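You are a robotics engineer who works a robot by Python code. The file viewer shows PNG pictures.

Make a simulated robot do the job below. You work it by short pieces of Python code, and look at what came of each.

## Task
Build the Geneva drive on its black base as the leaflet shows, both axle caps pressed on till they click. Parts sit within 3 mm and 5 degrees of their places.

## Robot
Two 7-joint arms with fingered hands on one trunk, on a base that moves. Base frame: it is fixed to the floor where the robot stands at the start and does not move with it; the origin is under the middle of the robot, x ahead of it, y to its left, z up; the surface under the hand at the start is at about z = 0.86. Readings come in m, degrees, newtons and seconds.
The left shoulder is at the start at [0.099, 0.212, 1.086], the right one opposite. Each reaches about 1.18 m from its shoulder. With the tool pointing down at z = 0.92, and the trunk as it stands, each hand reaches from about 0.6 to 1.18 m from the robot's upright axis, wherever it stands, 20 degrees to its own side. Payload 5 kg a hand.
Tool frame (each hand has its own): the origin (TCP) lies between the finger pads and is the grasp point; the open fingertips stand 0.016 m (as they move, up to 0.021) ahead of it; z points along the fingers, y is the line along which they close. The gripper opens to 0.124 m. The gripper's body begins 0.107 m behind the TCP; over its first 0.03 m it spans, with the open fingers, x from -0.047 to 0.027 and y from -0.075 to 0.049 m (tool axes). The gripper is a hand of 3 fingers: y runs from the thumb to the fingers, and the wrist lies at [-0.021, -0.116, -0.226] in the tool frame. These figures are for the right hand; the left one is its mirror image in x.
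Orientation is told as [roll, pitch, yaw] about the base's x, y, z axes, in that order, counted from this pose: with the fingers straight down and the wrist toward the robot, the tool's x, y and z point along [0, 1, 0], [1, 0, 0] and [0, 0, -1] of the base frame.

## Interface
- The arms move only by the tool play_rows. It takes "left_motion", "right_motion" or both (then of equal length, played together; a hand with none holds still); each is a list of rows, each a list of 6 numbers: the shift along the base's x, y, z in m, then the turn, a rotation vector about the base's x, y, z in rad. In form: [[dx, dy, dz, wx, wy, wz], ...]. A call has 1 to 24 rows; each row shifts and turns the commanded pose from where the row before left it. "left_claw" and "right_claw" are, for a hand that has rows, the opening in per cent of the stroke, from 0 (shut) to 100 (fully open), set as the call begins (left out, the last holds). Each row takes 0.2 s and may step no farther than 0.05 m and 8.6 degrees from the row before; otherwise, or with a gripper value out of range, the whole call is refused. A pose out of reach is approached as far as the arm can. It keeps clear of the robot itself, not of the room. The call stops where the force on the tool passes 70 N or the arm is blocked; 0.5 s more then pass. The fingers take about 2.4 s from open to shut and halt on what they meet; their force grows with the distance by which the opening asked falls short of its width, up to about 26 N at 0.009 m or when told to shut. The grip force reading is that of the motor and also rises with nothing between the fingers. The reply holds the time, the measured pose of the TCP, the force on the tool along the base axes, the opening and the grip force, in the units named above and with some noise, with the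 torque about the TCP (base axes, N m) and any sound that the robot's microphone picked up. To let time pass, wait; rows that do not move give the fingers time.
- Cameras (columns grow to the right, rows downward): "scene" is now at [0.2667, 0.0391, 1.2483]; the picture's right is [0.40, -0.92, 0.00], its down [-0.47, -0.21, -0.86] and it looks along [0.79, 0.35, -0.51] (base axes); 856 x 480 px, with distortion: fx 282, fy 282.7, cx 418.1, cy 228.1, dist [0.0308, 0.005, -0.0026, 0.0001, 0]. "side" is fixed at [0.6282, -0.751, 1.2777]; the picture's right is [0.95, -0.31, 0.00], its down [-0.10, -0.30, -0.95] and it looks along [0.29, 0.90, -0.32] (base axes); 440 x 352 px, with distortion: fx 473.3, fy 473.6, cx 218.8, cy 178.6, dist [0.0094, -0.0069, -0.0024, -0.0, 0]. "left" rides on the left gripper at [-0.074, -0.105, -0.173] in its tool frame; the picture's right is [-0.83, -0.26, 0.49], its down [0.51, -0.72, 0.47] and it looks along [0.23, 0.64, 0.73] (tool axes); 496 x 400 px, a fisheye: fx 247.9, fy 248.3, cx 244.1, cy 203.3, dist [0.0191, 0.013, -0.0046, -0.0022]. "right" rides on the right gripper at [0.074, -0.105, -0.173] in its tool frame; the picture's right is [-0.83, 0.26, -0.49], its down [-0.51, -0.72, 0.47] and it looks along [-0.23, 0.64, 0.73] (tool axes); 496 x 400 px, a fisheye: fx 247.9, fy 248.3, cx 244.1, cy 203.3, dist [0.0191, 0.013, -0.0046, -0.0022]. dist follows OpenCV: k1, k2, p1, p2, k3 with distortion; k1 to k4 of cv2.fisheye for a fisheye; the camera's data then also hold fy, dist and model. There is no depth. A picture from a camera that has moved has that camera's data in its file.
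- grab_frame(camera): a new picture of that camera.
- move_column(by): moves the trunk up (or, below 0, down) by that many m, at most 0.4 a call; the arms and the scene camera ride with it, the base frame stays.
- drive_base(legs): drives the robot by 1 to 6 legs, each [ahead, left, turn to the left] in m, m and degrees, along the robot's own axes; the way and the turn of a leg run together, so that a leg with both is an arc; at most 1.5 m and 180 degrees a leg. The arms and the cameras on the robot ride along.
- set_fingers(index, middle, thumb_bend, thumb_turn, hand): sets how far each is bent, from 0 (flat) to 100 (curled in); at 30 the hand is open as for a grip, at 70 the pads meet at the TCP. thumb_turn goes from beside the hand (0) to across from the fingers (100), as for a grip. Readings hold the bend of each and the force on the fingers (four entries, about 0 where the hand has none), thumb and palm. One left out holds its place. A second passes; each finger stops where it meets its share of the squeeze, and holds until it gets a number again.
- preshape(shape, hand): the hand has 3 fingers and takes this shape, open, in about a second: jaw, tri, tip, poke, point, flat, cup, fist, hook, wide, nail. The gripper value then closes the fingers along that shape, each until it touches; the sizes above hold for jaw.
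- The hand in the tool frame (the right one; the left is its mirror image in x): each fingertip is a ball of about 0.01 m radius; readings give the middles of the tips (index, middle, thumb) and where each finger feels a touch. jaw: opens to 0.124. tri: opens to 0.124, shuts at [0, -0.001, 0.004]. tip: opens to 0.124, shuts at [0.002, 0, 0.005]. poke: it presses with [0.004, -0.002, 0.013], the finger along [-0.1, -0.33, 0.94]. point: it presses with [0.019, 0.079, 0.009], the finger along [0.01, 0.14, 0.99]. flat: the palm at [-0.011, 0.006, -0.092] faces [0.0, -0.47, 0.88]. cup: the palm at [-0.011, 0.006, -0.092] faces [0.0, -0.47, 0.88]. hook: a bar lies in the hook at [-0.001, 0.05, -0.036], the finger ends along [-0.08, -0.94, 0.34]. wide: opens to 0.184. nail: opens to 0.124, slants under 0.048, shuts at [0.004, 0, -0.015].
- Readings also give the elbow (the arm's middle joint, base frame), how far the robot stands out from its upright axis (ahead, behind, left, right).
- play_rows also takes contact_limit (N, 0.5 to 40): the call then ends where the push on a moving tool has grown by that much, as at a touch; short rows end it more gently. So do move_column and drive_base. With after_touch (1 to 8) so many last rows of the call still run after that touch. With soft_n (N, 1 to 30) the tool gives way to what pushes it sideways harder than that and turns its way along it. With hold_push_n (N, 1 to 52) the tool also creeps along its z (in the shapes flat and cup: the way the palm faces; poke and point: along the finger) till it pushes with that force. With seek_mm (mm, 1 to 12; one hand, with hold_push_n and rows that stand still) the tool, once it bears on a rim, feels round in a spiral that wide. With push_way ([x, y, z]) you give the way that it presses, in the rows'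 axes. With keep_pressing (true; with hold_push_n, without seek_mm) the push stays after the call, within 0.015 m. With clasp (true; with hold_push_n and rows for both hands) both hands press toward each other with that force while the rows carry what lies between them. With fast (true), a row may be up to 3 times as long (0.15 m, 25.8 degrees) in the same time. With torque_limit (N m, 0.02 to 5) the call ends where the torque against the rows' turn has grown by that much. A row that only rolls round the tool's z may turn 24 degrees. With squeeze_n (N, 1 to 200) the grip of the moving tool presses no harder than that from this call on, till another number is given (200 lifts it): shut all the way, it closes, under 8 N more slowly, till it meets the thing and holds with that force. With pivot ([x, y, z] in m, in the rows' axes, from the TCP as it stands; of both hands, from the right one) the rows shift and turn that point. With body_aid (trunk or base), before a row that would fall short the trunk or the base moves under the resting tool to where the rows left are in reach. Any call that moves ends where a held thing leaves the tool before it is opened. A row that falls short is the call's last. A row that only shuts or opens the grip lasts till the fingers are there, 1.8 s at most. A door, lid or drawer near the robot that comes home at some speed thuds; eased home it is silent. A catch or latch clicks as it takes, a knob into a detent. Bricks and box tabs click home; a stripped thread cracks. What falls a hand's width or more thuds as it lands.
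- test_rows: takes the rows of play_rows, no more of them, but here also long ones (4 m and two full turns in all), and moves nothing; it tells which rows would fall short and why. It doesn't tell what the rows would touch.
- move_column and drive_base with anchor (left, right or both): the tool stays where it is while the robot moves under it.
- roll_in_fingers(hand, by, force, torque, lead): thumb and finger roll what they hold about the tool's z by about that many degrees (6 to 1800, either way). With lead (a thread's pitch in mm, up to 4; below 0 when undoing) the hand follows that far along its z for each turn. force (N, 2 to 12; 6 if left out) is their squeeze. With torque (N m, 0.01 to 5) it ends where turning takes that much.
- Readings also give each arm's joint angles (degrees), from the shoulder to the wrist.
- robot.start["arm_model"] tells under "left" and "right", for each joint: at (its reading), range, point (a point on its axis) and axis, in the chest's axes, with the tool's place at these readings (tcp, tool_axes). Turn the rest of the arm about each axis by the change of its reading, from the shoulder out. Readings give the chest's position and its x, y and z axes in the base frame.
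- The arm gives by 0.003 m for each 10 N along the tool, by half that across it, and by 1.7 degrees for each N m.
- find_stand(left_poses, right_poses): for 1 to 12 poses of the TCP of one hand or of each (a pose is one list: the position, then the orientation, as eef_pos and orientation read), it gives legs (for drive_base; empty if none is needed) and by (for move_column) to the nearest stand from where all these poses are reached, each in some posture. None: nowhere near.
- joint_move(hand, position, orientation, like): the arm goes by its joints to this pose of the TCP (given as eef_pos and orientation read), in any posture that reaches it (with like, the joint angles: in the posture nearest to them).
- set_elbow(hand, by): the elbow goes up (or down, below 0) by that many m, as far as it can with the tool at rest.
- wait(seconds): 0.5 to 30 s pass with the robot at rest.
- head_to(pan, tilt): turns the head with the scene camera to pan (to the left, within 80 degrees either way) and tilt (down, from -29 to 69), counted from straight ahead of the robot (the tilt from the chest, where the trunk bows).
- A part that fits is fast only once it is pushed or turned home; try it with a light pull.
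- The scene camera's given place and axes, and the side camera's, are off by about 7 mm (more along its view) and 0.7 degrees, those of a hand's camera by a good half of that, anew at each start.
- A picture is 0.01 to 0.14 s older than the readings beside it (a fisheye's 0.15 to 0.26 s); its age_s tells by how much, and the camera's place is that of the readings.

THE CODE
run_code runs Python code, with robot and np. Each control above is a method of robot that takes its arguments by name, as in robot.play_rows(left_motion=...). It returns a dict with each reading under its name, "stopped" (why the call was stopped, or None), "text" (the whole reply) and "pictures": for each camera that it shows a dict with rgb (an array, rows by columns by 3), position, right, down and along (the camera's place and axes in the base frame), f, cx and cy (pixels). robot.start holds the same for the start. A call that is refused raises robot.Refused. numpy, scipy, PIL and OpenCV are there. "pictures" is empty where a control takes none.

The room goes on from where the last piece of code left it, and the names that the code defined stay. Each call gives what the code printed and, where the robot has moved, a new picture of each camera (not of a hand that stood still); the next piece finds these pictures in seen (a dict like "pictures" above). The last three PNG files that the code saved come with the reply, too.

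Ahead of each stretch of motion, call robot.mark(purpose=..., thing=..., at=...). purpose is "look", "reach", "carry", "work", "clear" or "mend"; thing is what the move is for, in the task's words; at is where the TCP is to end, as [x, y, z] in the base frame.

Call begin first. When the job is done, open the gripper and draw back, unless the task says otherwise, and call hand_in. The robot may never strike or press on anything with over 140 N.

Request:
begin()

```text
The code runs in /workdir/runs/start0.
time: 0.0
left_eef_pos: [0.5463, 0.4203, 1.214]
left_orientation: [0.1, 0.0, 0.0]
left_ft_force: [-0.6, -0.1, 0.1]
left_ft_torque: [0.0, 0.0, 0.01]
left_gripper_width: 0.1234
left_grip_force: 0.1
left_shape: jaw
left_bend: [30.0, 30.0, 30.0, 97.0]
left_finger forces: [0.0, 0.0, 0.1, 0.1, 0.0, 0.0]
left_fingertips: [[-0.0089, 0.0706, 0.0036], [0.0159, 0.0711, 0.0053], [0.0, -0.0725, 0.0023]]
left_joint angles: [115.6, 70.8, -22.7, 118.0, 86.9, -115.2, 37.9]
left_elbow: [0.2727, 0.6587, 1.0873]
right_eef_pos: [0.6846, -0.1096, 1.2063]
right_orientation: [0.1, 0.1, 0.0]
right_ft_force: [-0.5, 0.4, -0.2]
right_ft_torque: [-0.03, 0.01, -0.01]
right_gripper_width: 0.1233
right_grip_force: 0.0
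right_shape: jaw
right_bend: [30.0, 30.0, 30.0, 97.0]
right_finger forces: [0.1, 0.0, 0.0, 0.0, 0.1, 0.0]
right_fingertips: [[0.0094, 0.0707, 0.0039], [-0.0158, 0.0716, 0.0049], [-0.001, -0.0719, 0.002]]
right_joint angles: [132.8, 36.0, -51.5, 109.7, 71.9, -115.2, 61.4]
right_elbow: [0.4966, -0.4715, 1.1588]
trunk travel left (down, up): [-0.275, 0.288]
robot x, y, heading: [0.0017, -0.003, 0.1]
stands out: [0.781, 0.297, 0.752, 0.562]
chest position: [0.0828, 0.0013, 1.0982]
chest axes: [[0.8074, 0.0, -0.59], [0.0, 1.0, 0.0], [0.59, 0.0, 0.8074]]
head pan, tilt: [23.7, 30.9]
at 0 s; pictures: scene, right, left, side
```

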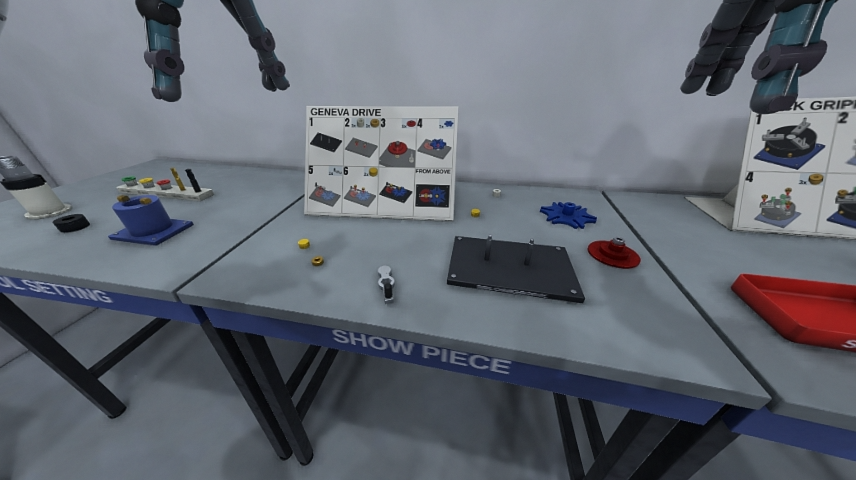

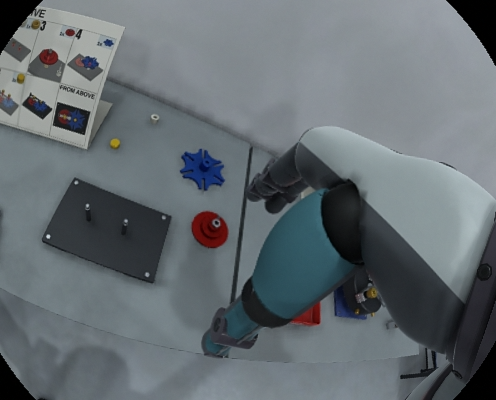

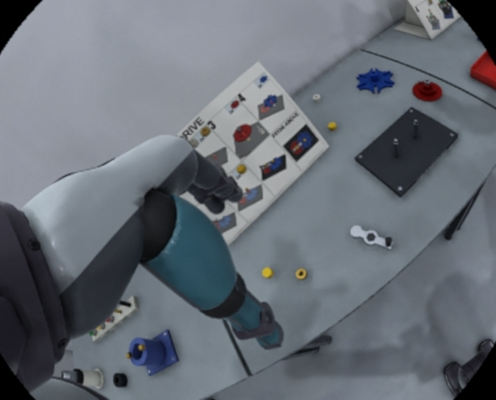

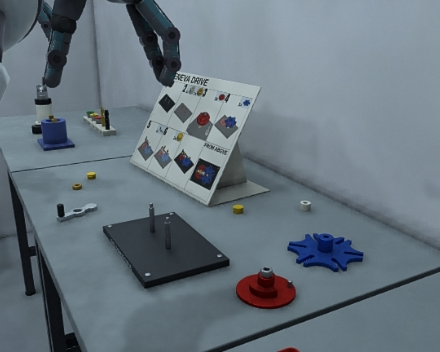

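```python
import cv2, os
from PIL import Image
print(os.getcwd())
S=robot.start
print(S.keys())
for k,v in S['pictures'].items():
    print(k,{a:(b if a!='rgb' else b.shape) for a,b in v.items()})
def crop(pic,x0,y0,x1,y1,s,name):
    im=pic['rgb'] if isinstance(pic,dict) else pic
    c=im[y0:y1,x0:x1]
    c=cv2.resize(c,None,fx=s,fy=s,interpolation=cv2.INTER_CUBIC)
    Image.fromarray(c).save(name)
P=S['pictures']
crop(P['scene'],295,95,470,230,7,'a.png')
crop(P['scene'],280,180,660,320,4,'b.png')
crop(P['side'],40,160,380,320,4,'c.png')
print(S['arm_model'])
```

```text
/workdir/runs/start0
dict_keys(['stopped', 'text', 'time', 'left_eef_pos', 'left_orientation', 'left_ft_force', 'left_ft_torque', 'left_gripper_width', 'left_grip_force', 'left_shape', 'left_bend', 'left_finger forces', 'left_fingertips', 'left_joint angles', 'left_elbow', 'right_eef_pos', 'right_orientation', 'right_ft_force', 'right_ft_torque', 'right_gripper_width', 'right_grip_force', 'right_shape', 'right_bend', 'right_finger forces', 'right_fingertips', 'right_joint angles', 'right_elbow', 'trunk travel left (down, up)', 'robot x, y, heading', 'stands out', 'chest position', 'chest axes', 'head pan, tilt', 'pictures', 'arm_model'])
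scene {'position': array([0.2667, 0.0391, 1.2483]), 'right': array([ 0.4025, -0.9154,  0.    ]), 'down': array([-0.4701, -0.2067, -0.8581]), 'along': array([ 0.7855,  0.3453, -0.5135]), 'f': 282.0, 'cx': 418.1, 'cy': 228.1, 'fy': 282.7, 'dist': array([ 0.0308,  0.005 , -0.0026,  0.0001,  0.    ]), 'model': 'radial', 'age_s': 0.056, 'rgb': (480, 856, 3)}
right {'position': array([ 0.5816, -0.0363,  1.381 ]), 'right': array([ 0.2611, -0.8304,  0.4924]), 'down': array([-0.7214, -0.5067, -0.472 ]), 'along': array([ 0.6414, -0.2319, -0.7313]), 'f': 247.9, 'cx': 244.1, 'cy': 203.3, 'fy': 248.3, 'dist': array([ 0.0191,  0.013 , -0.0046, -0.0022]), 'model': 'fisheye', 'age_s': 0.195, 'rgb': (400, 496, 3)}
left {'position': array([0.4421, 0.346 , 1.3877]), 'right': array([-0.2607, -0.83  , -0.4929]), 'down': array([-0.7221,  0.5065, -0.4711]), 'along': array([ 0.6408,  0.2332, -0.7314]), 'f': 247.9, 'cx': 244.1, 'cy': 203.3, 'fy': 248.3, 'dist': array([ 0.0191,  0.013 , -0.0046, -0.0022]), 'model': 'fisheye', 'age_s': 0.232, 'rgb': (400, 496, 3)}
side {'position': array([ 0.6282, -0.751 ,  1.2777]), 'right': array([ 0.9517, -0.3071,  0.    ]), 'down': array([-0.0975, -0.302 , -0.9483]), 'along': array([ 0.2912,  0.9025, -0.3174]), 'f': 473.3, 'cx': 218.8, 'cy': 178.6, 'fy': 473.6, 'dist': array([ 0.0094, -0.0069, -0.0024, -0.    ,  0.    ]), 'model': 'radial', 'age_s': 0.042, 'rgb': (352, 440, 3)}
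{'left': {'at': [115.57, 70.81, -22.75, 118.02, 86.93, -115.17, 37.92], 'range': [[-66.0, 170.0], [-23.0, 147.0], [-147.0, 147.0], [2.0, 144.0], [-164.0, 164.0], [-115.0, 115.0], [-172.0, 172.0]], 'point': [[0.02, 0.1279, 0.0], [0.02, 0.2117, 0.0], [0.0625, 0.3473, 0.0204], [0.1594, 0.659, 0.1034], [0.1394, 0.6082, 0.2386], [0.0793, 0.4413, 0.4809], [0.132, 0.4413, 0.465]], 'axis': [[0.0, -1.0, 0.0], [-0.4316, 0.0, 0.9021], [-0.2965, -0.9444, -0.1419], [0.9526, -0.3031, 0.0272], [0.1999, 0.5559, -0.8069], [-0.1781, -0.7892, -0.5878], [-0.957, 0.0, 0.2899]], 'slides': [False, False, False, False, False, False, False], 'tcp': [0.3058, 0.4199, 0.3671], 'tool_axes': [[-0.0001, 1.0, -0.0004], [0.8075, 0.0003, 0.5898], [0.5898, -0.0002, -0.8075]]}, 'right': {'at': [132.84, 35.98, -51.5, 109.72, 71.87, -115.17, 61.37], 'range': [[-66.0, 170.0], [-23.0, 147.0], [-147.0, 147.0], [2.0, 144.0], [-164.0, 164.0], [-115.0, 115.0], [-172.0, 172.0]], 'point': [[0.02, -0.128, 0.0], [0.02, -0.2117, 0.0], [0.1052, -0.296, 0.079], [0.3008, -0.47, 0.2908], [0.2801, -0.37, 0.3948], [0.1956, -0.1314, 0.5565], [0.2482, -0.1314, 0.5405]], 'axis': [[0.0, -1.0, 0.0], [0.6799, 0.0, -0.7333], [0.5934, -0.5875, 0.5502], [-0.8003, -0.5037, 0.3253], [-0.2813, 0.7944, 0.5383], [0.2543, -0.4792, 0.8401], [0.9571, -0.0001, -0.2897]], 'slides': [False, False, False, False, False, False, False], 'tcp': [0.4221, -0.1101, 0.4427], 'tool_axes': [[0.0001, 1.0, 0.0001], [0.8074, -0.0001, 0.59], [0.59, 0.0, -0.8074]]}}
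at 0 s; pictures: a.png, b.png, c.png
```

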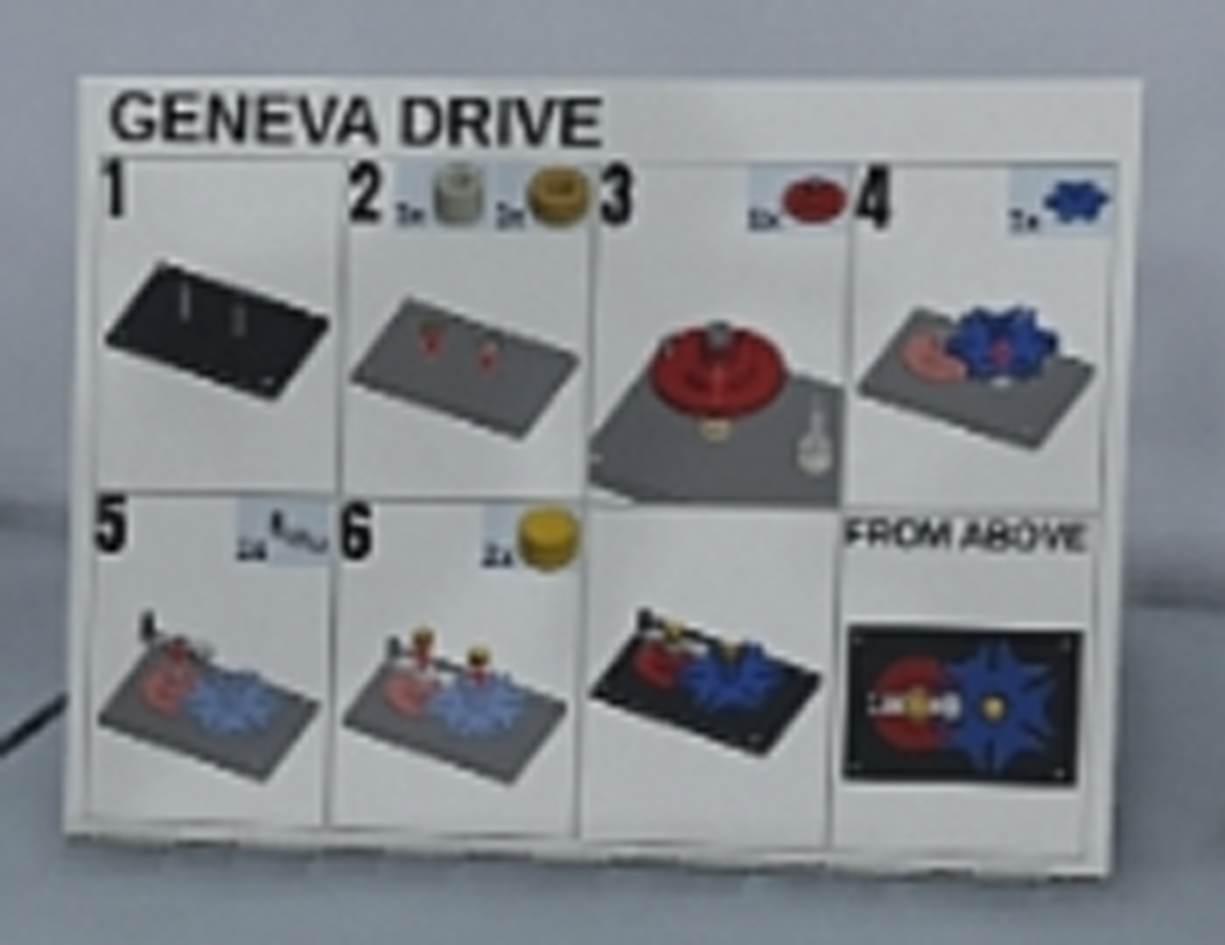

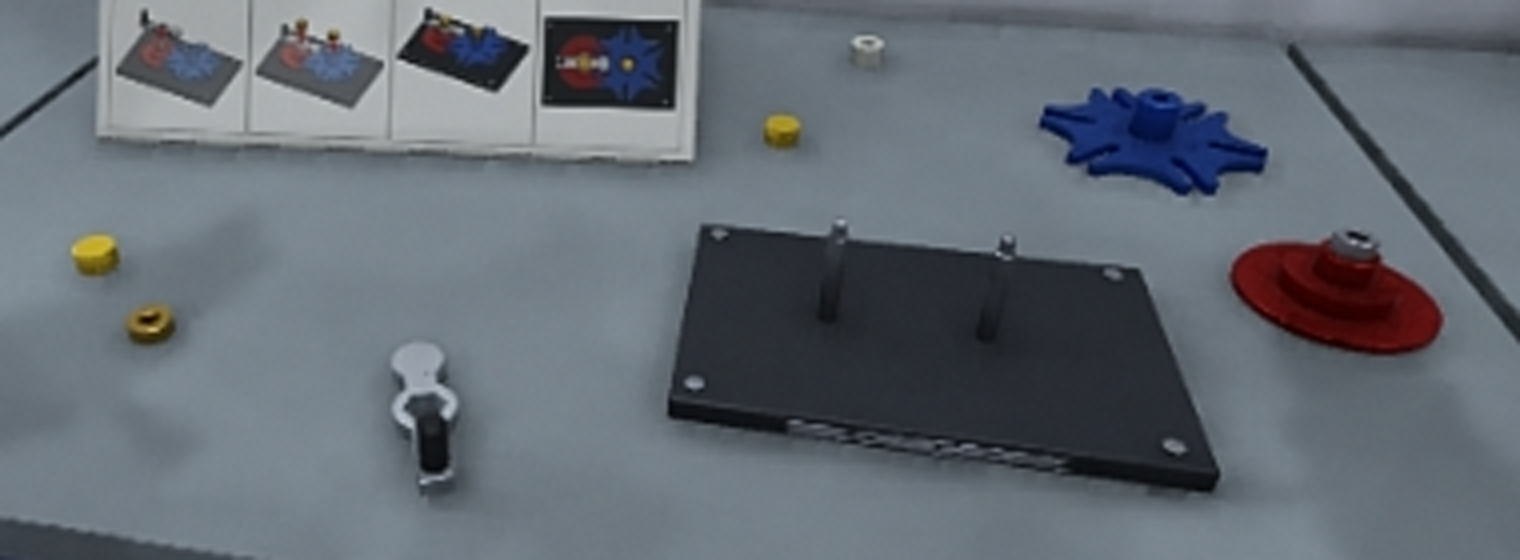

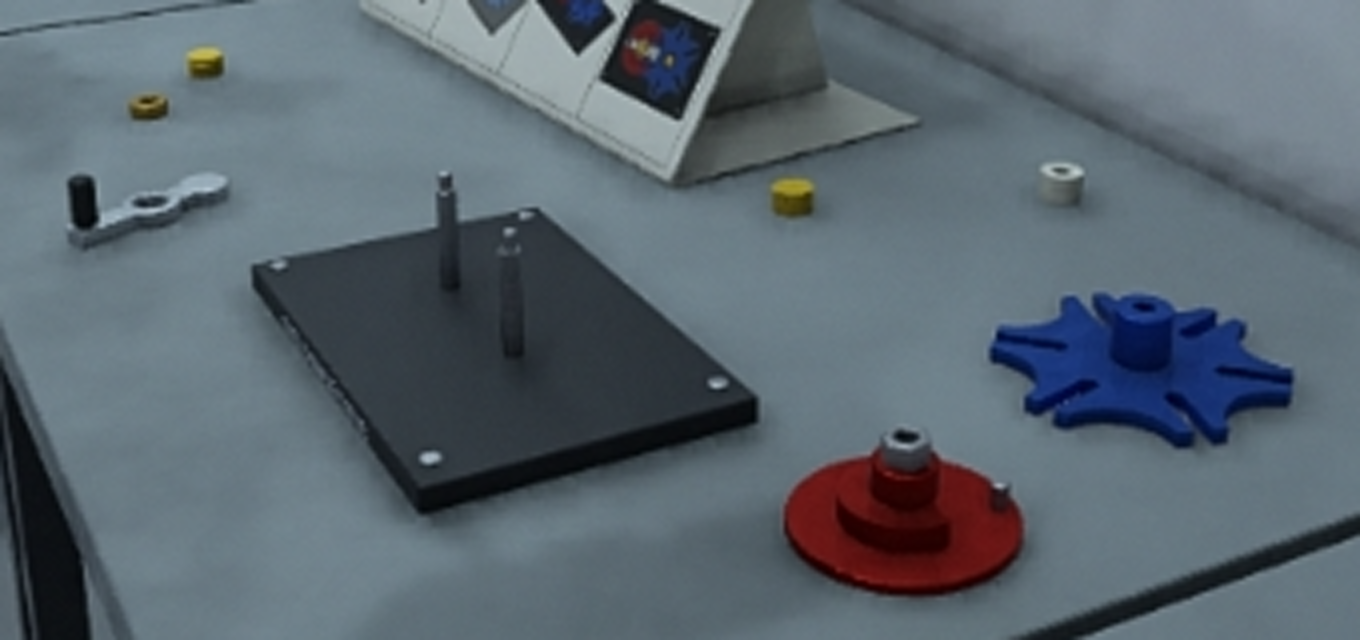

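```python
def avg(cam,n=12):
    fs=[robot.grab_frame(camera=cam) for i in range(n)]
    f0=fs[-1]
    pic=f0['pictures'][cam] if 'pictures' in f0 else f0
    ims=[(f['pictures'][cam] if 'pictures' in f else f)['rgb'].astype(np.float32) for f in fs]
    out=dict(pic); out['rgb']=np.clip(np.mean(ims,0)+.5,0,255).astype(np.uint8)
    out['f32']=np.mean(ims,0)
    return out
f=robot.grab_frame(camera='scene'); print(f.keys()); print(f.get('text'))
A0={c:avg(c) for c in ['scene','side','left','right']}
print(robot.grab_frame(camera='scene').get('text'))
def crop(pic,x0,y0,x1,y1,s,name,gain=1.0,gamma=1.0):
    im=pic['rgb'] if isinstance(pic,dict) else pic
    c=im[y0:y1,x0:x1].astype(np.float32)
    c=cv2.resize(c,None,fx=s,fy=s,interpolation=cv2.INTER_CUBIC)
    c=np.clip(255*np.clip(c*gain/255,0,1)**gamma,0,255).astype(np.uint8)
    if name: Image.fromarray(c).save(name)
    return c
crop(A0['scene'],295,95,470,230,7,'a.png',1.3)
crop(A0['right'],0,0,250,300,4,'b.png',1.3)
crop(A0['left'],170,50,470,300,4,'c.png',1.3)
```

```text
dict_keys(['stopped', 'text', 'taken', 'pictures'])
taken
taken
at 0 s; pictures: a.png, b.png, c.png
```

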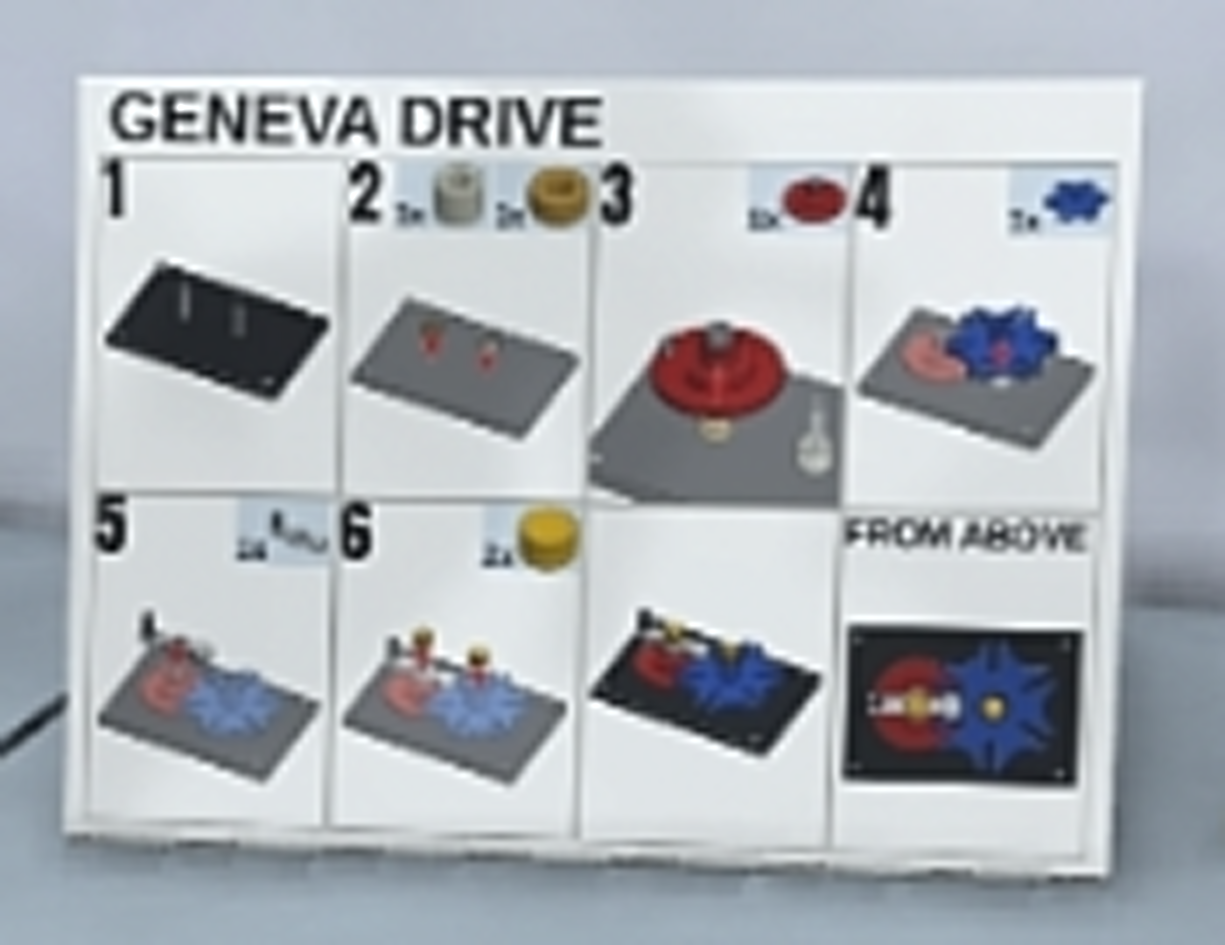

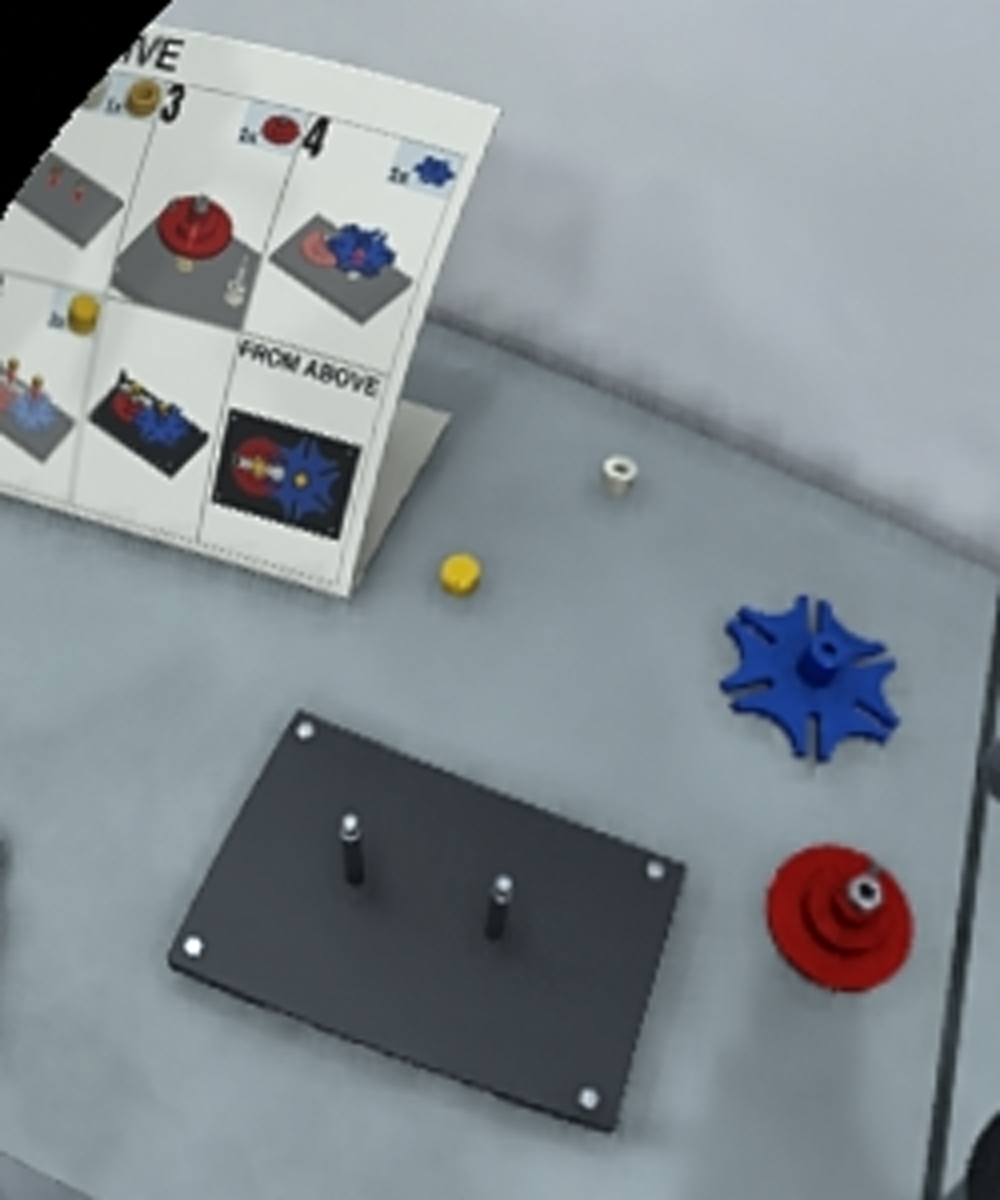

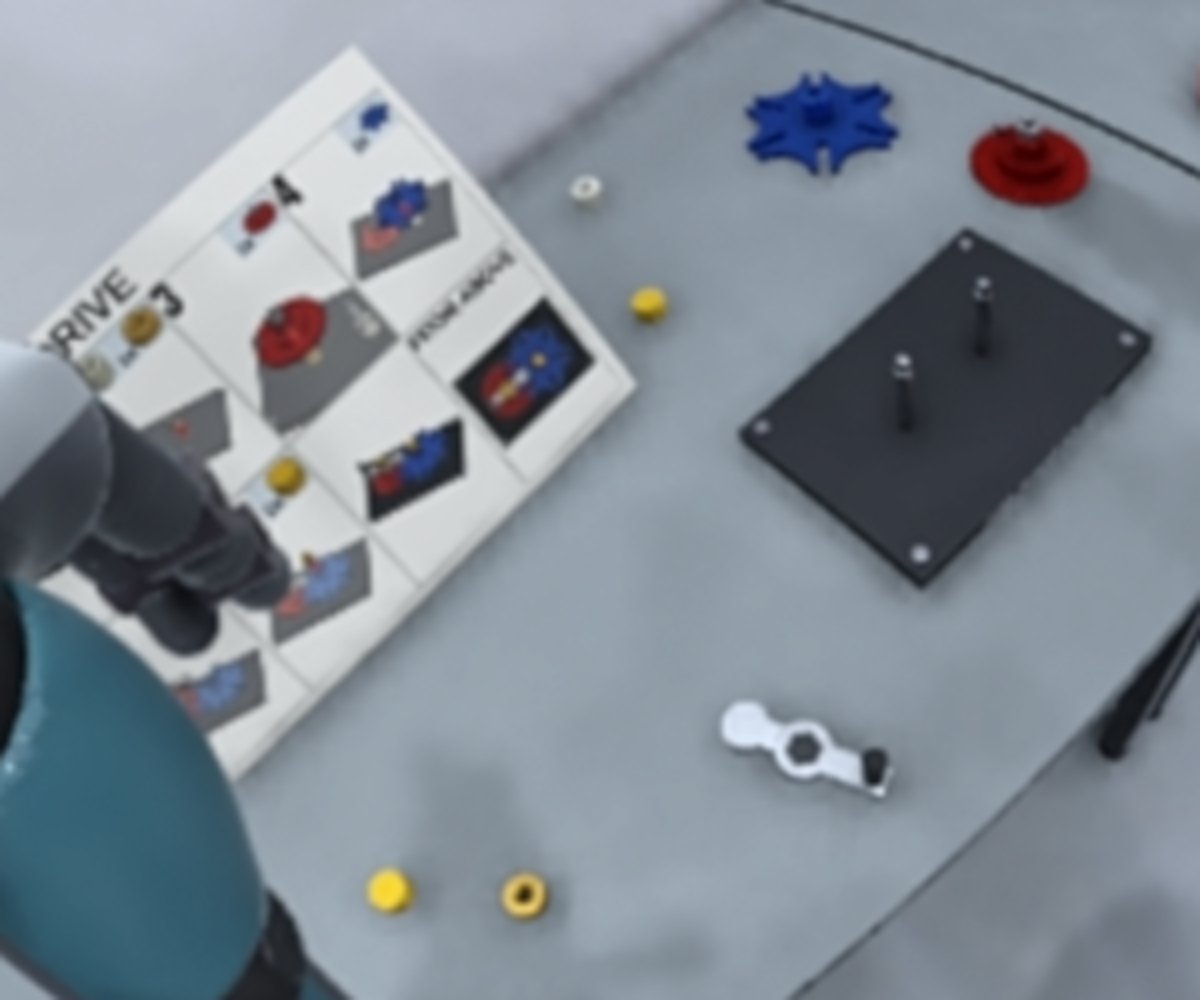

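```python
from scipy.spatial.transform import Rotation as Rot
from scipy.optimize import least_squares
def camR(p):
    M=np.array([p['right'],p['down'],p['along']],float)
    u,s,vt=np.linalg.svd(M); return u@vt
def Kof(p): return np.array([[p['f'],0,p['cx']],[0,p['fy'],p['cy']],[0,0,1.]])
def proj(p,X):
    X=np.atleast_2d(np.array(X,float)); c=(X-np.array(p['position']))@camR(p).T
    d=np.array(p['dist'],float)
    if p['model']=='fisheye':
        r=np.hypot(c[:,0],c[:,1]); th=np.arctan2(r,c[:,2]); t2=th*th
        td=th*(1+d[0]*t2+d[1]*t2**2+d[2]*t2**3+d[3]*t2**4)
        s=td/np.maximum(r,1e-12); x=c[:,0]*s; y=c[:,1]*s
    else:
        a=c[:,0]/c[:,2]; b=c[:,1]/c[:,2]; r2=a*a+b*b
        k=1+d[0]*r2+d[1]*r2*r2+d[4]*r2**3
        x=a*k+2*d[2]*a*b+d[3]*(r2+2*a*a); y=b*k+d[2]*(r2+2*b*b)+2*d[3]*a*b
    return np.stack([p['f']*x+p['cx'],p['fy']*y+p['cy']],1)
def ray(p,uv):
    uv=np.atleast_2d(np.array(uv,float)); d=np.array(p['dist'],float)
    if p['model']=='fisheye':
        x=(uv[:,0]-p['cx'])/p['f']; y=(uv[:,1]-p['cy'])/p['fy']; td=np.hypot(x,y); th=td.copy()
        for i in range(20):
            t2=th*th; th=td/(1+d[0]*t2+d[1]*t2**2+d[2]*t2**3+d[3]*t2**4)
        s=np.sin(th)/np.maximum(td,1e-12); c=np.stack([x*s,y*s,np.cos(th)],1)
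    else:
        n=cv2.undistortPoints(uv.reshape(-1,1,2),Kof(p),d).reshape(-1,2)
        c=np.c_[n,np.ones(len(n))]; c/=np.linalg.norm(c,axis=1)[:,None]
    return c@camR(p)
def onz(p,uv,z):
    r=ray(p,uv); o=np.array(p['position']); t=(z-o[2])/r[:,2]
    return np.squeeze(o+r*t[:,None])
def tri(obs):
    Aa=np.zeros((3,3)); b=np.zeros(3)
    for p,uv in obs:
        r=ray(p,uv)[0]; M=np.eye(3)-np.outer(r,r); Aa+=M; b+=M@np.array(p['position'])
    X=np.linalg.solve(Aa,b)
    return X,[np.round(proj(p,X)[0]-np.array(uv),1) for p,uv in obs]
def un(X,Y,x0,y0,s): return (x0+(X+.5)/s-.5,y0+(Y+.5)/s-.5)
np.set_printoptions(precision=4,suppress=True,linewidth=150)
crop(A0['scene'],435,180,650,310,7,'a.png',1.3)
crop(A0['side'],40,160,380,320,4,'b.png',1.5)
crop(A0['scene'],280,225,420,315,8,'c.png',1.3)
```

```text
at 0 s; pictures: a.png, b.png, c.png
```

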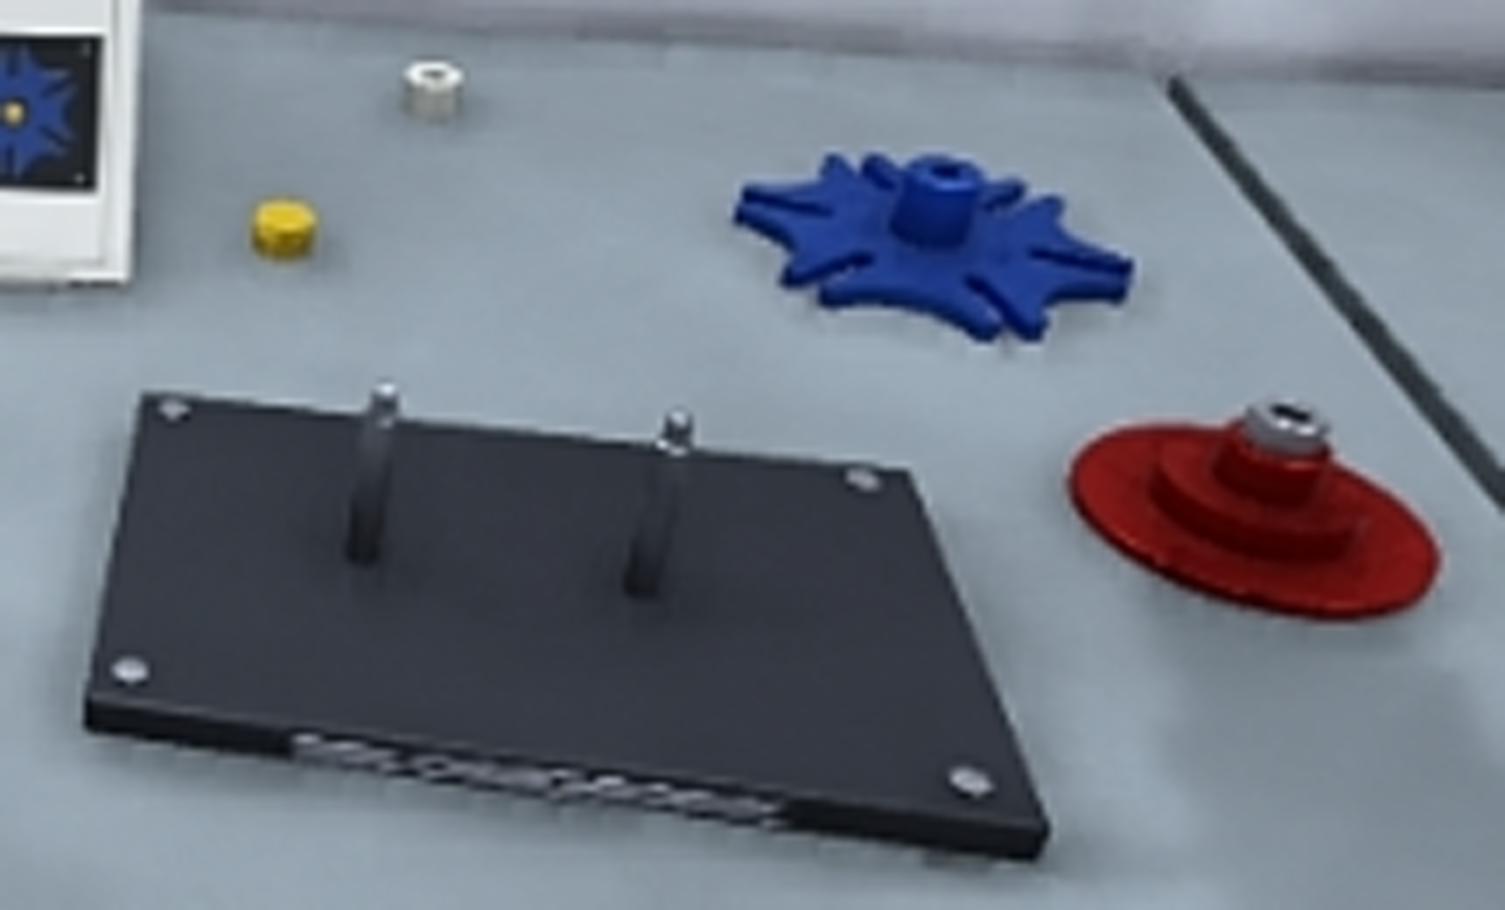

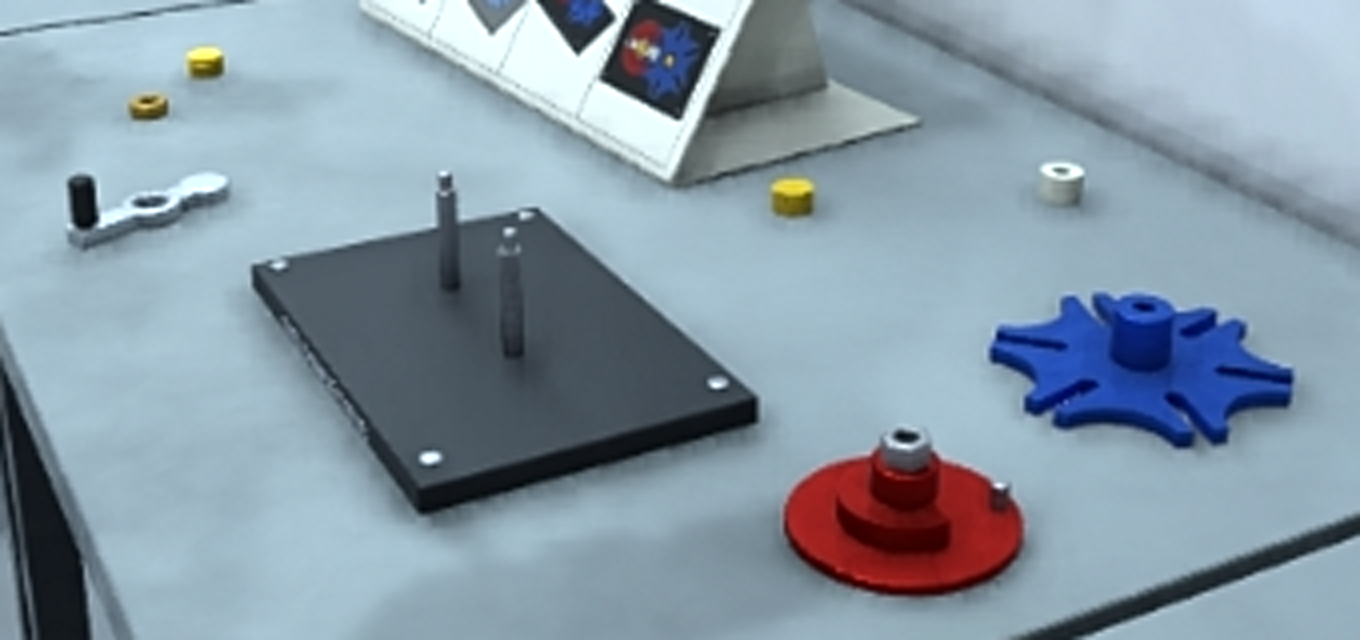

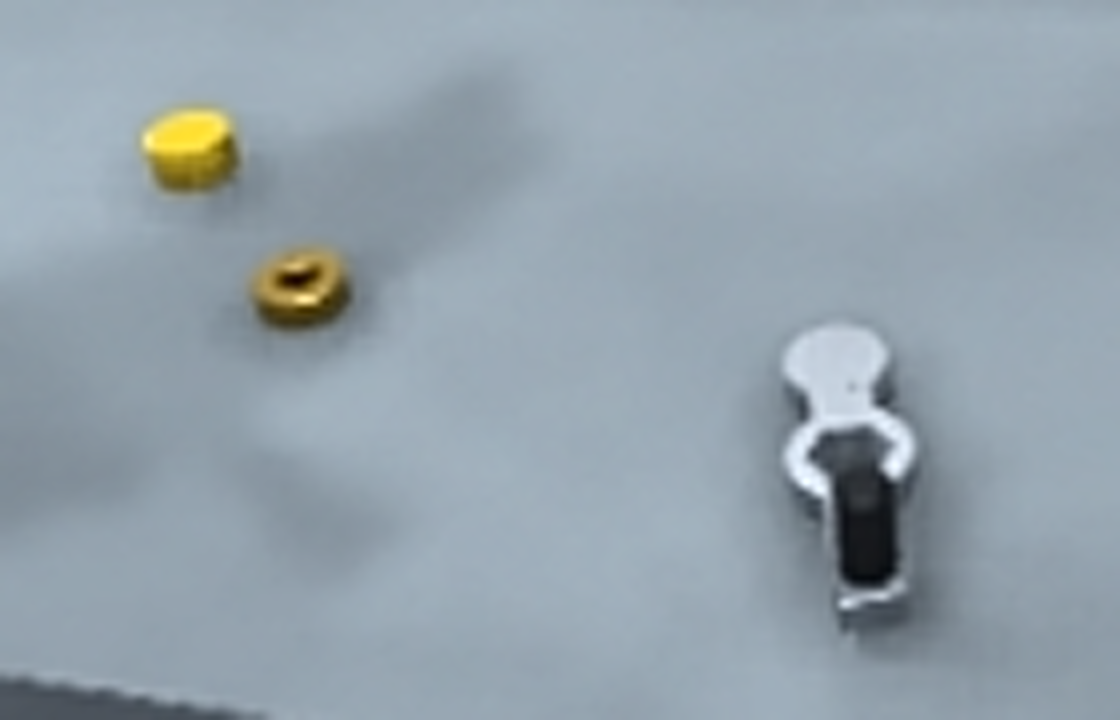

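```python
sc=lambda X,Y:un(X,Y,435,180,7); sc2=lambda X,Y:un(X,Y,280,225,8); sd=lambda X,Y:un(X,Y,40,160,4)
rt=lambda X,Y:un(X,Y,0,0,4); lf=lambda X,Y:un(X,Y,170,50,4); sl=lambda X,Y:un(X,Y,295,95,7)
OBS={
 'sFL':dict(scene=sc(174,408),side=sd(526,215),right=rt(304,730),left=lf(761,427)),
 'sFR':dict(scene=sc(863,478),side=sd(717,383),right=rt(655,870),left=lf(965,244)),
 'sNL':dict(scene=sc(130,669),side=sd(279,264),right=rt(193,945),left=lf(920,553)),
 'sNR':dict(scene=sc(970,780),side=sd(430,458),right=rt(589,1098),left=lf(1127,339)),
 'axL':dict(scene=sc(386,389),side=sd(445,176),right=rt(349,822),left=lf(903,360)),
 'axR':dict(scene=sc(679,415),side=sd(510,232),right=rt(504,883),left=lf(983,284)),
 'white':dict(scene=sc(434,75),side=sd(1062,171),right=rt(620,468),left=lf(585,187)),
 'cap1':dict(scene=sc(285,216),side=sd(793,187),right=rt(460,571),left=lf(648,300)),
 'star':dict(scene=sc(942,171),side=sd(1143,306),right=rt(828,650)),
 'red':dict(scene=sc(1290,414),side=sd(906,436),right=rt(866,890),left=lf(1029,126)),
 'cap2':dict(scene=sc2(188,132),side=sd(205,55),left=lf(388,889)),
 'brass':dict(scene=sc2(299,276),side=sd(148,101),left=lf(524,894)),
 'crankhole':dict(scene=sc2(850,455),side=sd(152,202),left=lf(803,748)),
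 'crankcw':dict(scene=sc2(836,358),side=sd(204,183),left=lf(746,724)),
 'knob':dict(scene=sc2(860,490),side=sd(81,180),left=lf(875,758)),
 'lfBR':dict(scene=sl(1110,876),side=sd(676,183),right=rt(348,596),left=lf(636,384)),
 'lfTR':dict(scene=sl(1142,80),right=rt(500,109),left=lf(353,45)),
}
for k,o in OBS.items():
    X,e=tri([(A0[c],uv) for c,uv in o.items()]); print(k,X,e)
def adj(p,d):
    q=dict(p); R=Rot.from_rotvec(d[3:]).as_matrix()
    q['position']=np.array(p['position'])+d[:3]
    M=camR(p)@R.T; q['right'],q['down'],q['along']=M; return q
cams=['scene','side','left','right']; keys=list(OBS)
sig={'scene':(0.005,0.008),'side':(0.005,0.008),'left':(0.0025,0.0045),'right':(0.0025,0.0045)}
def res(x):
    r=[]; C={}
    for i,c in enumerate(cams):
        d=x[6*i:6*i+6]; C[c]=adj(A0[c],d); r+=list(d[:3]/sig[c][0])+list(d[3:]/sig[c][1])
    for j,k in enumerate(keys):
        X=x[24+3*j:27+3*j]
        for c,uv in OBS[k].items(): r+=list((proj(C[c],X)[0]-uv)/0.3)
    zs=[x[24+3*j+2] for j in range(4)]
    r+=list((np.array(zs)-np.mean(zs))/0.0002)
    return np.array(r)
x0=np.r_[np.zeros(24),np.concatenate([tri([(A0[c],uv) for c,uv in OBS[k].items()])[0] for k in keys])]
so=least_squares(res,x0,x_scale=0.001); print(so.cost,len(so.fun),len(x0))
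C0={c:adj(A0[c],so.x[6*i:6*i+6]) for i,c in enumerate(cams)}
print(so.x[:24].reshape(4,6))
PT={k:so.x[24+3*j:27+3*j] for j,k in enumerate(keys)}
for k in keys: print(k,PT[k],[np.round(proj(C0[c],PT[k])[0]-uv,1) for c,uv in OBS[k].items()])
```

```text
sFL [0.8175 0.1797 0.8844] [array([-2.1,  0.5]), array([-1.3, -0.7]), array([2.9, 0.5]), array([-0.4, -0.5])]
sFR [ 0.8589 -0.0314  0.8838] [array([-2.7,  2.3]), array([-0.8, -1.6]), array([2.4, 0.5]), array([-0.4, -1.1])]
sNL [0.6849 0.1539 0.884 ] [array([-2.9, -0.1]), array([-1.2, -0.4]), array([2.9, 0.3]), array([ 0.2, -0.6])]
sNR [ 0.7261 -0.0577  0.8829] [array([-3.8,  2. ]), array([-1. , -1.2]), array([ 2.7, -0.1]), array([ 0.2, -1.1])]
axL [0.7631 0.1053 0.9417] [array([-2.7,  0.9]), array([-1.4, -0.9]), array([3.2, 0.7]), array([-0.5, -0.9])]
axR [0.7789 0.0273 0.9418] [array([-2.8,  1.7]), array([-1.4, -0.9]), array([2.7, 0.4]), array([-0.4, -1.3])]
white [1.1214 0.1466 0.8874] [array([-0.7,  1.4]), array([-1.2, -1.4]), array([2.1, 0.8]), array([-1.1, -0.3])]
cap1 [0.9693 0.1773 0.8834] [array([-1.1,  1.2]), array([-1.5, -0.9]), array([2.5, 0.3]), array([-0.8, -0.4])]
star [ 1.06   -0.0529  0.9037] [array([-1.5,  2.3]), array([-0.2, -2.5]), array([ 1.8, -0.1])]
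red [ 0.9017 -0.1422  0.9091] [array([-2.9,  3.2]), array([-0.8, -1.9]), array([1.9, 0.7]), array([-0.7, -1.5])]
cap2 [0.6709 0.5129 0.8815] [array([ 0.3, -1.7]), array([-0.8,  1.4]), array([-0.2,  0.1])]
brass [0.6318 0.4409 0.8772] [array([-0.3, -1.7]), array([-0.5,  1.3]), array([ 0.2, -0.1])]
crankhole [0.6281 0.27   0.8756] [array([-1.2, -1.3]), array([-0.4,  1.3]), array([ 0.5, -0.8])]
crankcw [0.6573 0.29   0.8765] [array([-0.9, -0.8]), array([-0.4,  1. ]), array([ 0.3, -0.8])]
knob [0.5935 0.2459 0.9022] [array([-1.2, -1.5]), array([-0.3,  1.3]), array([ 0.6, -0.6])]
lfBR [0.9139 0.2241 0.8739] [array([-1.4,  0.5]), array([-1.7, -0.5]), array([2.8, 0.6]), array([-0.9, -0.4])]
lfTR [1.0382 0.2671 1.1388] [array([-0.5,  0.4]), array([-0.2,  0.9]), array([-0.5, -1.2])]
22.8800789385176 150 75
[[ 0.0021  0.0065 -0.0004  0.0089  0.0107 -0.0108]
 [-0.0003  0.0037  0.005  -0.0074 -0.003   0.0046]
 [-0.0024  0.001   0.003  -0.0036  0.0018  0.0046]
 [ 0.002  -0.0036 -0.0042 -0.0023 -0.0005 -0.0034]]
sFL [0.8167 0.179  0.8821] [array([-0.2,  0.1]), array([ 0.1, -0. ]), array([0.1, 0. ]), array([0.1, 0.1])]
sFR [ 0.8577 -0.032   0.8821] [array([-0.1,  0.2]), array([ 0.2, -0.1]), array([0. , 0.1]), array([0. , 0.1])]
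sNL [0.6841 0.1533 0.882 ] [array([-0.,  0.]), array([ 0.1, -0. ]), array([-0.1,  0.1]), array([ 0.1, -0.1])]
sNR [ 0.7249 -0.058   0.882 ] [array([0.1, 0. ]), array([-0.1, -0.3]), array([ 0.1, -0.2]), array([0.1, 0.1])]
axL [0.7621 0.1046 0.94  ] [array([-0.2,  0.1]), array([ 0. , -0.2]), array([0.2, 0.2]), array([-0.2, -0. ])]
axR [0.7778 0.0266 0.9405] [array([0.1, 0.1]), array([-0.1,  0.1]), array([-0.1, -0. ]), array([-0.1, -0.3])]
white [1.1195 0.1455 0.8853] [array([ 0. , -0.2]), array([ 0.1, -0.1]), array([-0.1,  0.1]), array([0.1, 0.2])]
cap1 [0.968  0.1764 0.8812] [array([0.1, 0.1]), array([-0.1,  0. ]), array([ 0. , -0.3]), array([0.1, 0.1])]
star [ 1.056  -0.0541  0.9018] [array([0.2, 0. ]), array([0., 0.]), array([-0.3, -0.1])]
red [ 0.9001 -0.1424  0.9082] [array([-0. , -0.1]), array([-0. ,  0.1]), array([-0.1,  0.2]), array([-0.2, -0.3])]
cap2 [0.668  0.5135 0.881 ] [array([0. , 0.1]), array([-0.1, -0. ]), array([-0.1, -0.1])]
brass [0.629  0.4417 0.8768] [array([-0.1,  0.1]), array([ 0.1, -0.1]), array([0.1, 0. ])]
crankhole [0.6252 0.2713 0.8752] [array([-0.1, -0.3]), array([-0. ,  0.2]), array([0.1, 0.1])]
crankcw [0.6544 0.2912 0.8761] [array([-0. ,  0.1]), array([-0., -0.]), array([-0.1, -0.1])]
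knob [0.5906 0.2472 0.902 ] [array([ 0.2, -0.3]), array([0. , 0.1]), array([0.1, 0.4])]
lfBR [0.9131 0.2233 0.8716] [array([-0.1, -0.2]), array([-0.3,  0.2]), array([0.3, 0. ]), array([-0.1, -0. ])]
lfTR [1.0513 0.2681 1.1314] [array([-0.2,  0.2]), array([ 0. , -0.1]), array([ 0.1, -0.2])]
at 0 s; pictures: none, as the robot has not moved
```

```python
ZT=0.870
def circ(c,r,z,n=72):
    t=np.linspace(0,2*np.pi,n+1); return np.c_[c[0]+r*np.cos(t),c[1]+r*np.sin(t),np.full(n+1,z)]
def over(p,center,half,s,curves,gain=1.3,gamma=1.0):
    uv=proj(p,center)[0]; x0=int(round(uv[0]))-half; y0=int(round(uv[1]))-half
    im=np.pad(p['rgb'],((200,200),(200,200),(0,0)))
    c=crop(im,x0+200,y0+200,x0+200+2*half,y0+200+2*half,s,None,gain,gamma).copy()
    for cu in curves:
        q=(proj(p,cu)-[x0,y0]+.5)*s-.5
        if len(q)==1: cv2.circle(c,tuple(np.round(q[0]).astype(int)),2,(0,255,0),-1)
        else: cv2.polylines(c,[np.round(q*16).astype(np.int32)],False,(0,255,0),1,cv2.LINE_AA,4)
    return c
def sheet(rows,name):
    rs=[np.hstack(r) for r in rows]; w=max(r.shape[1] for r in rs)
    Image.fromarray(np.vstack([np.pad(r,((0,0),(0,w-r.shape[1]),(0,0))) for r in rs])).save(name)
rows=[]
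for k,r,zt,cs in [('brass',0.011,0.877,['scene','side','left']),('cap2',0.011,0.881,['scene','side','left']),('white',0.011,0.885,['scene','side','left','right']),('cap1',0.011,0.881,['scene','side','left','right'])]:
    rows.append([over(C0[c],PT[k],12,12,[circ(PT[k],r,zt),circ(PT[k],r,ZT)]) for c in cs])
sheet(rows,'a.png')
# wall line
print('wall',onz(C0['scene'],[sc(300,30),sc(1170,78),sc(1490,88)],ZT),onz(C0['right'],[rt(430,320),rt(995,570)],ZT))
print('front',onz(C0['scene'],[(181,293),(769,400)],ZT))
print('leaflet',onz(C0['scene'],[sl(66,835),sl(1110,876)],ZT), onz(C0['side'],[sd(920,120)],ZT))
def topview(p,c,z,half,res=0.0002,gain=1.3,gamma=1.0):
    n=int(round(2*half/res)); g=(np.arange(n)-(n-1)/2)*res
    X=c[0]-g[:,None]+0*g[None,:]; Y=c[1]-g[None,:]+0*g[:,None]
    uv=proj(p,np.c_[X.ravel(),Y.ravel(),np.full(n*n,z)]).astype(np.float32).reshape(n,n,2)
    im=cv2.remap(p.get('f32',p['rgb'].astype(np.float32)),uv[...,0],uv[...,1],cv2.INTER_CUBIC)
    return np.clip(255*np.clip(im*gain/255,0,1)**gamma,0,255).astype(np.uint8)
sheet([[topview(C0[c],PT['star'],0.876,0.08,0.0004) for c in ['scene','side','right']],[topview(C0[c],PT['red'],0.875,0.06,0.0003) for c in ['scene','side','right']],[topview(C0[c],PT['crankhole'],0.8755,0.06,0.0003) for c in ['scene','side','left']]],'b.png')
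sheet([[crop(A0['scene'],410,180,455,212,16,None,1.4),crop(A0['right'],50,100,95,132,16,None,1.4)],[crop(A0['scene'],377,135,422,167,16,None,1.4),crop(A0['right'],24,45,69,77,16,None,1.4)]],'c.png')
```

```text
wall [[ 1.1849  0.2197  0.87  ]
 [ 1.2652 -0.1572  0.87  ]
 [ 1.2986 -0.2806  0.87  ]] [[ 1.1738  0.3685  0.87  ]
 [ 1.2784 -0.1436  0.87  ]]
front [[ 0.4585  0.6126  0.87  ]
 [ 0.6247 -0.266   0.87  ]]
leaflet [[0.7896 0.6239 0.87  ]
 [0.9151 0.2235 0.87  ]] [1.0926 0.2844 0.87  ]
at 0 s; pictures: a.png, b.png, c.png
```

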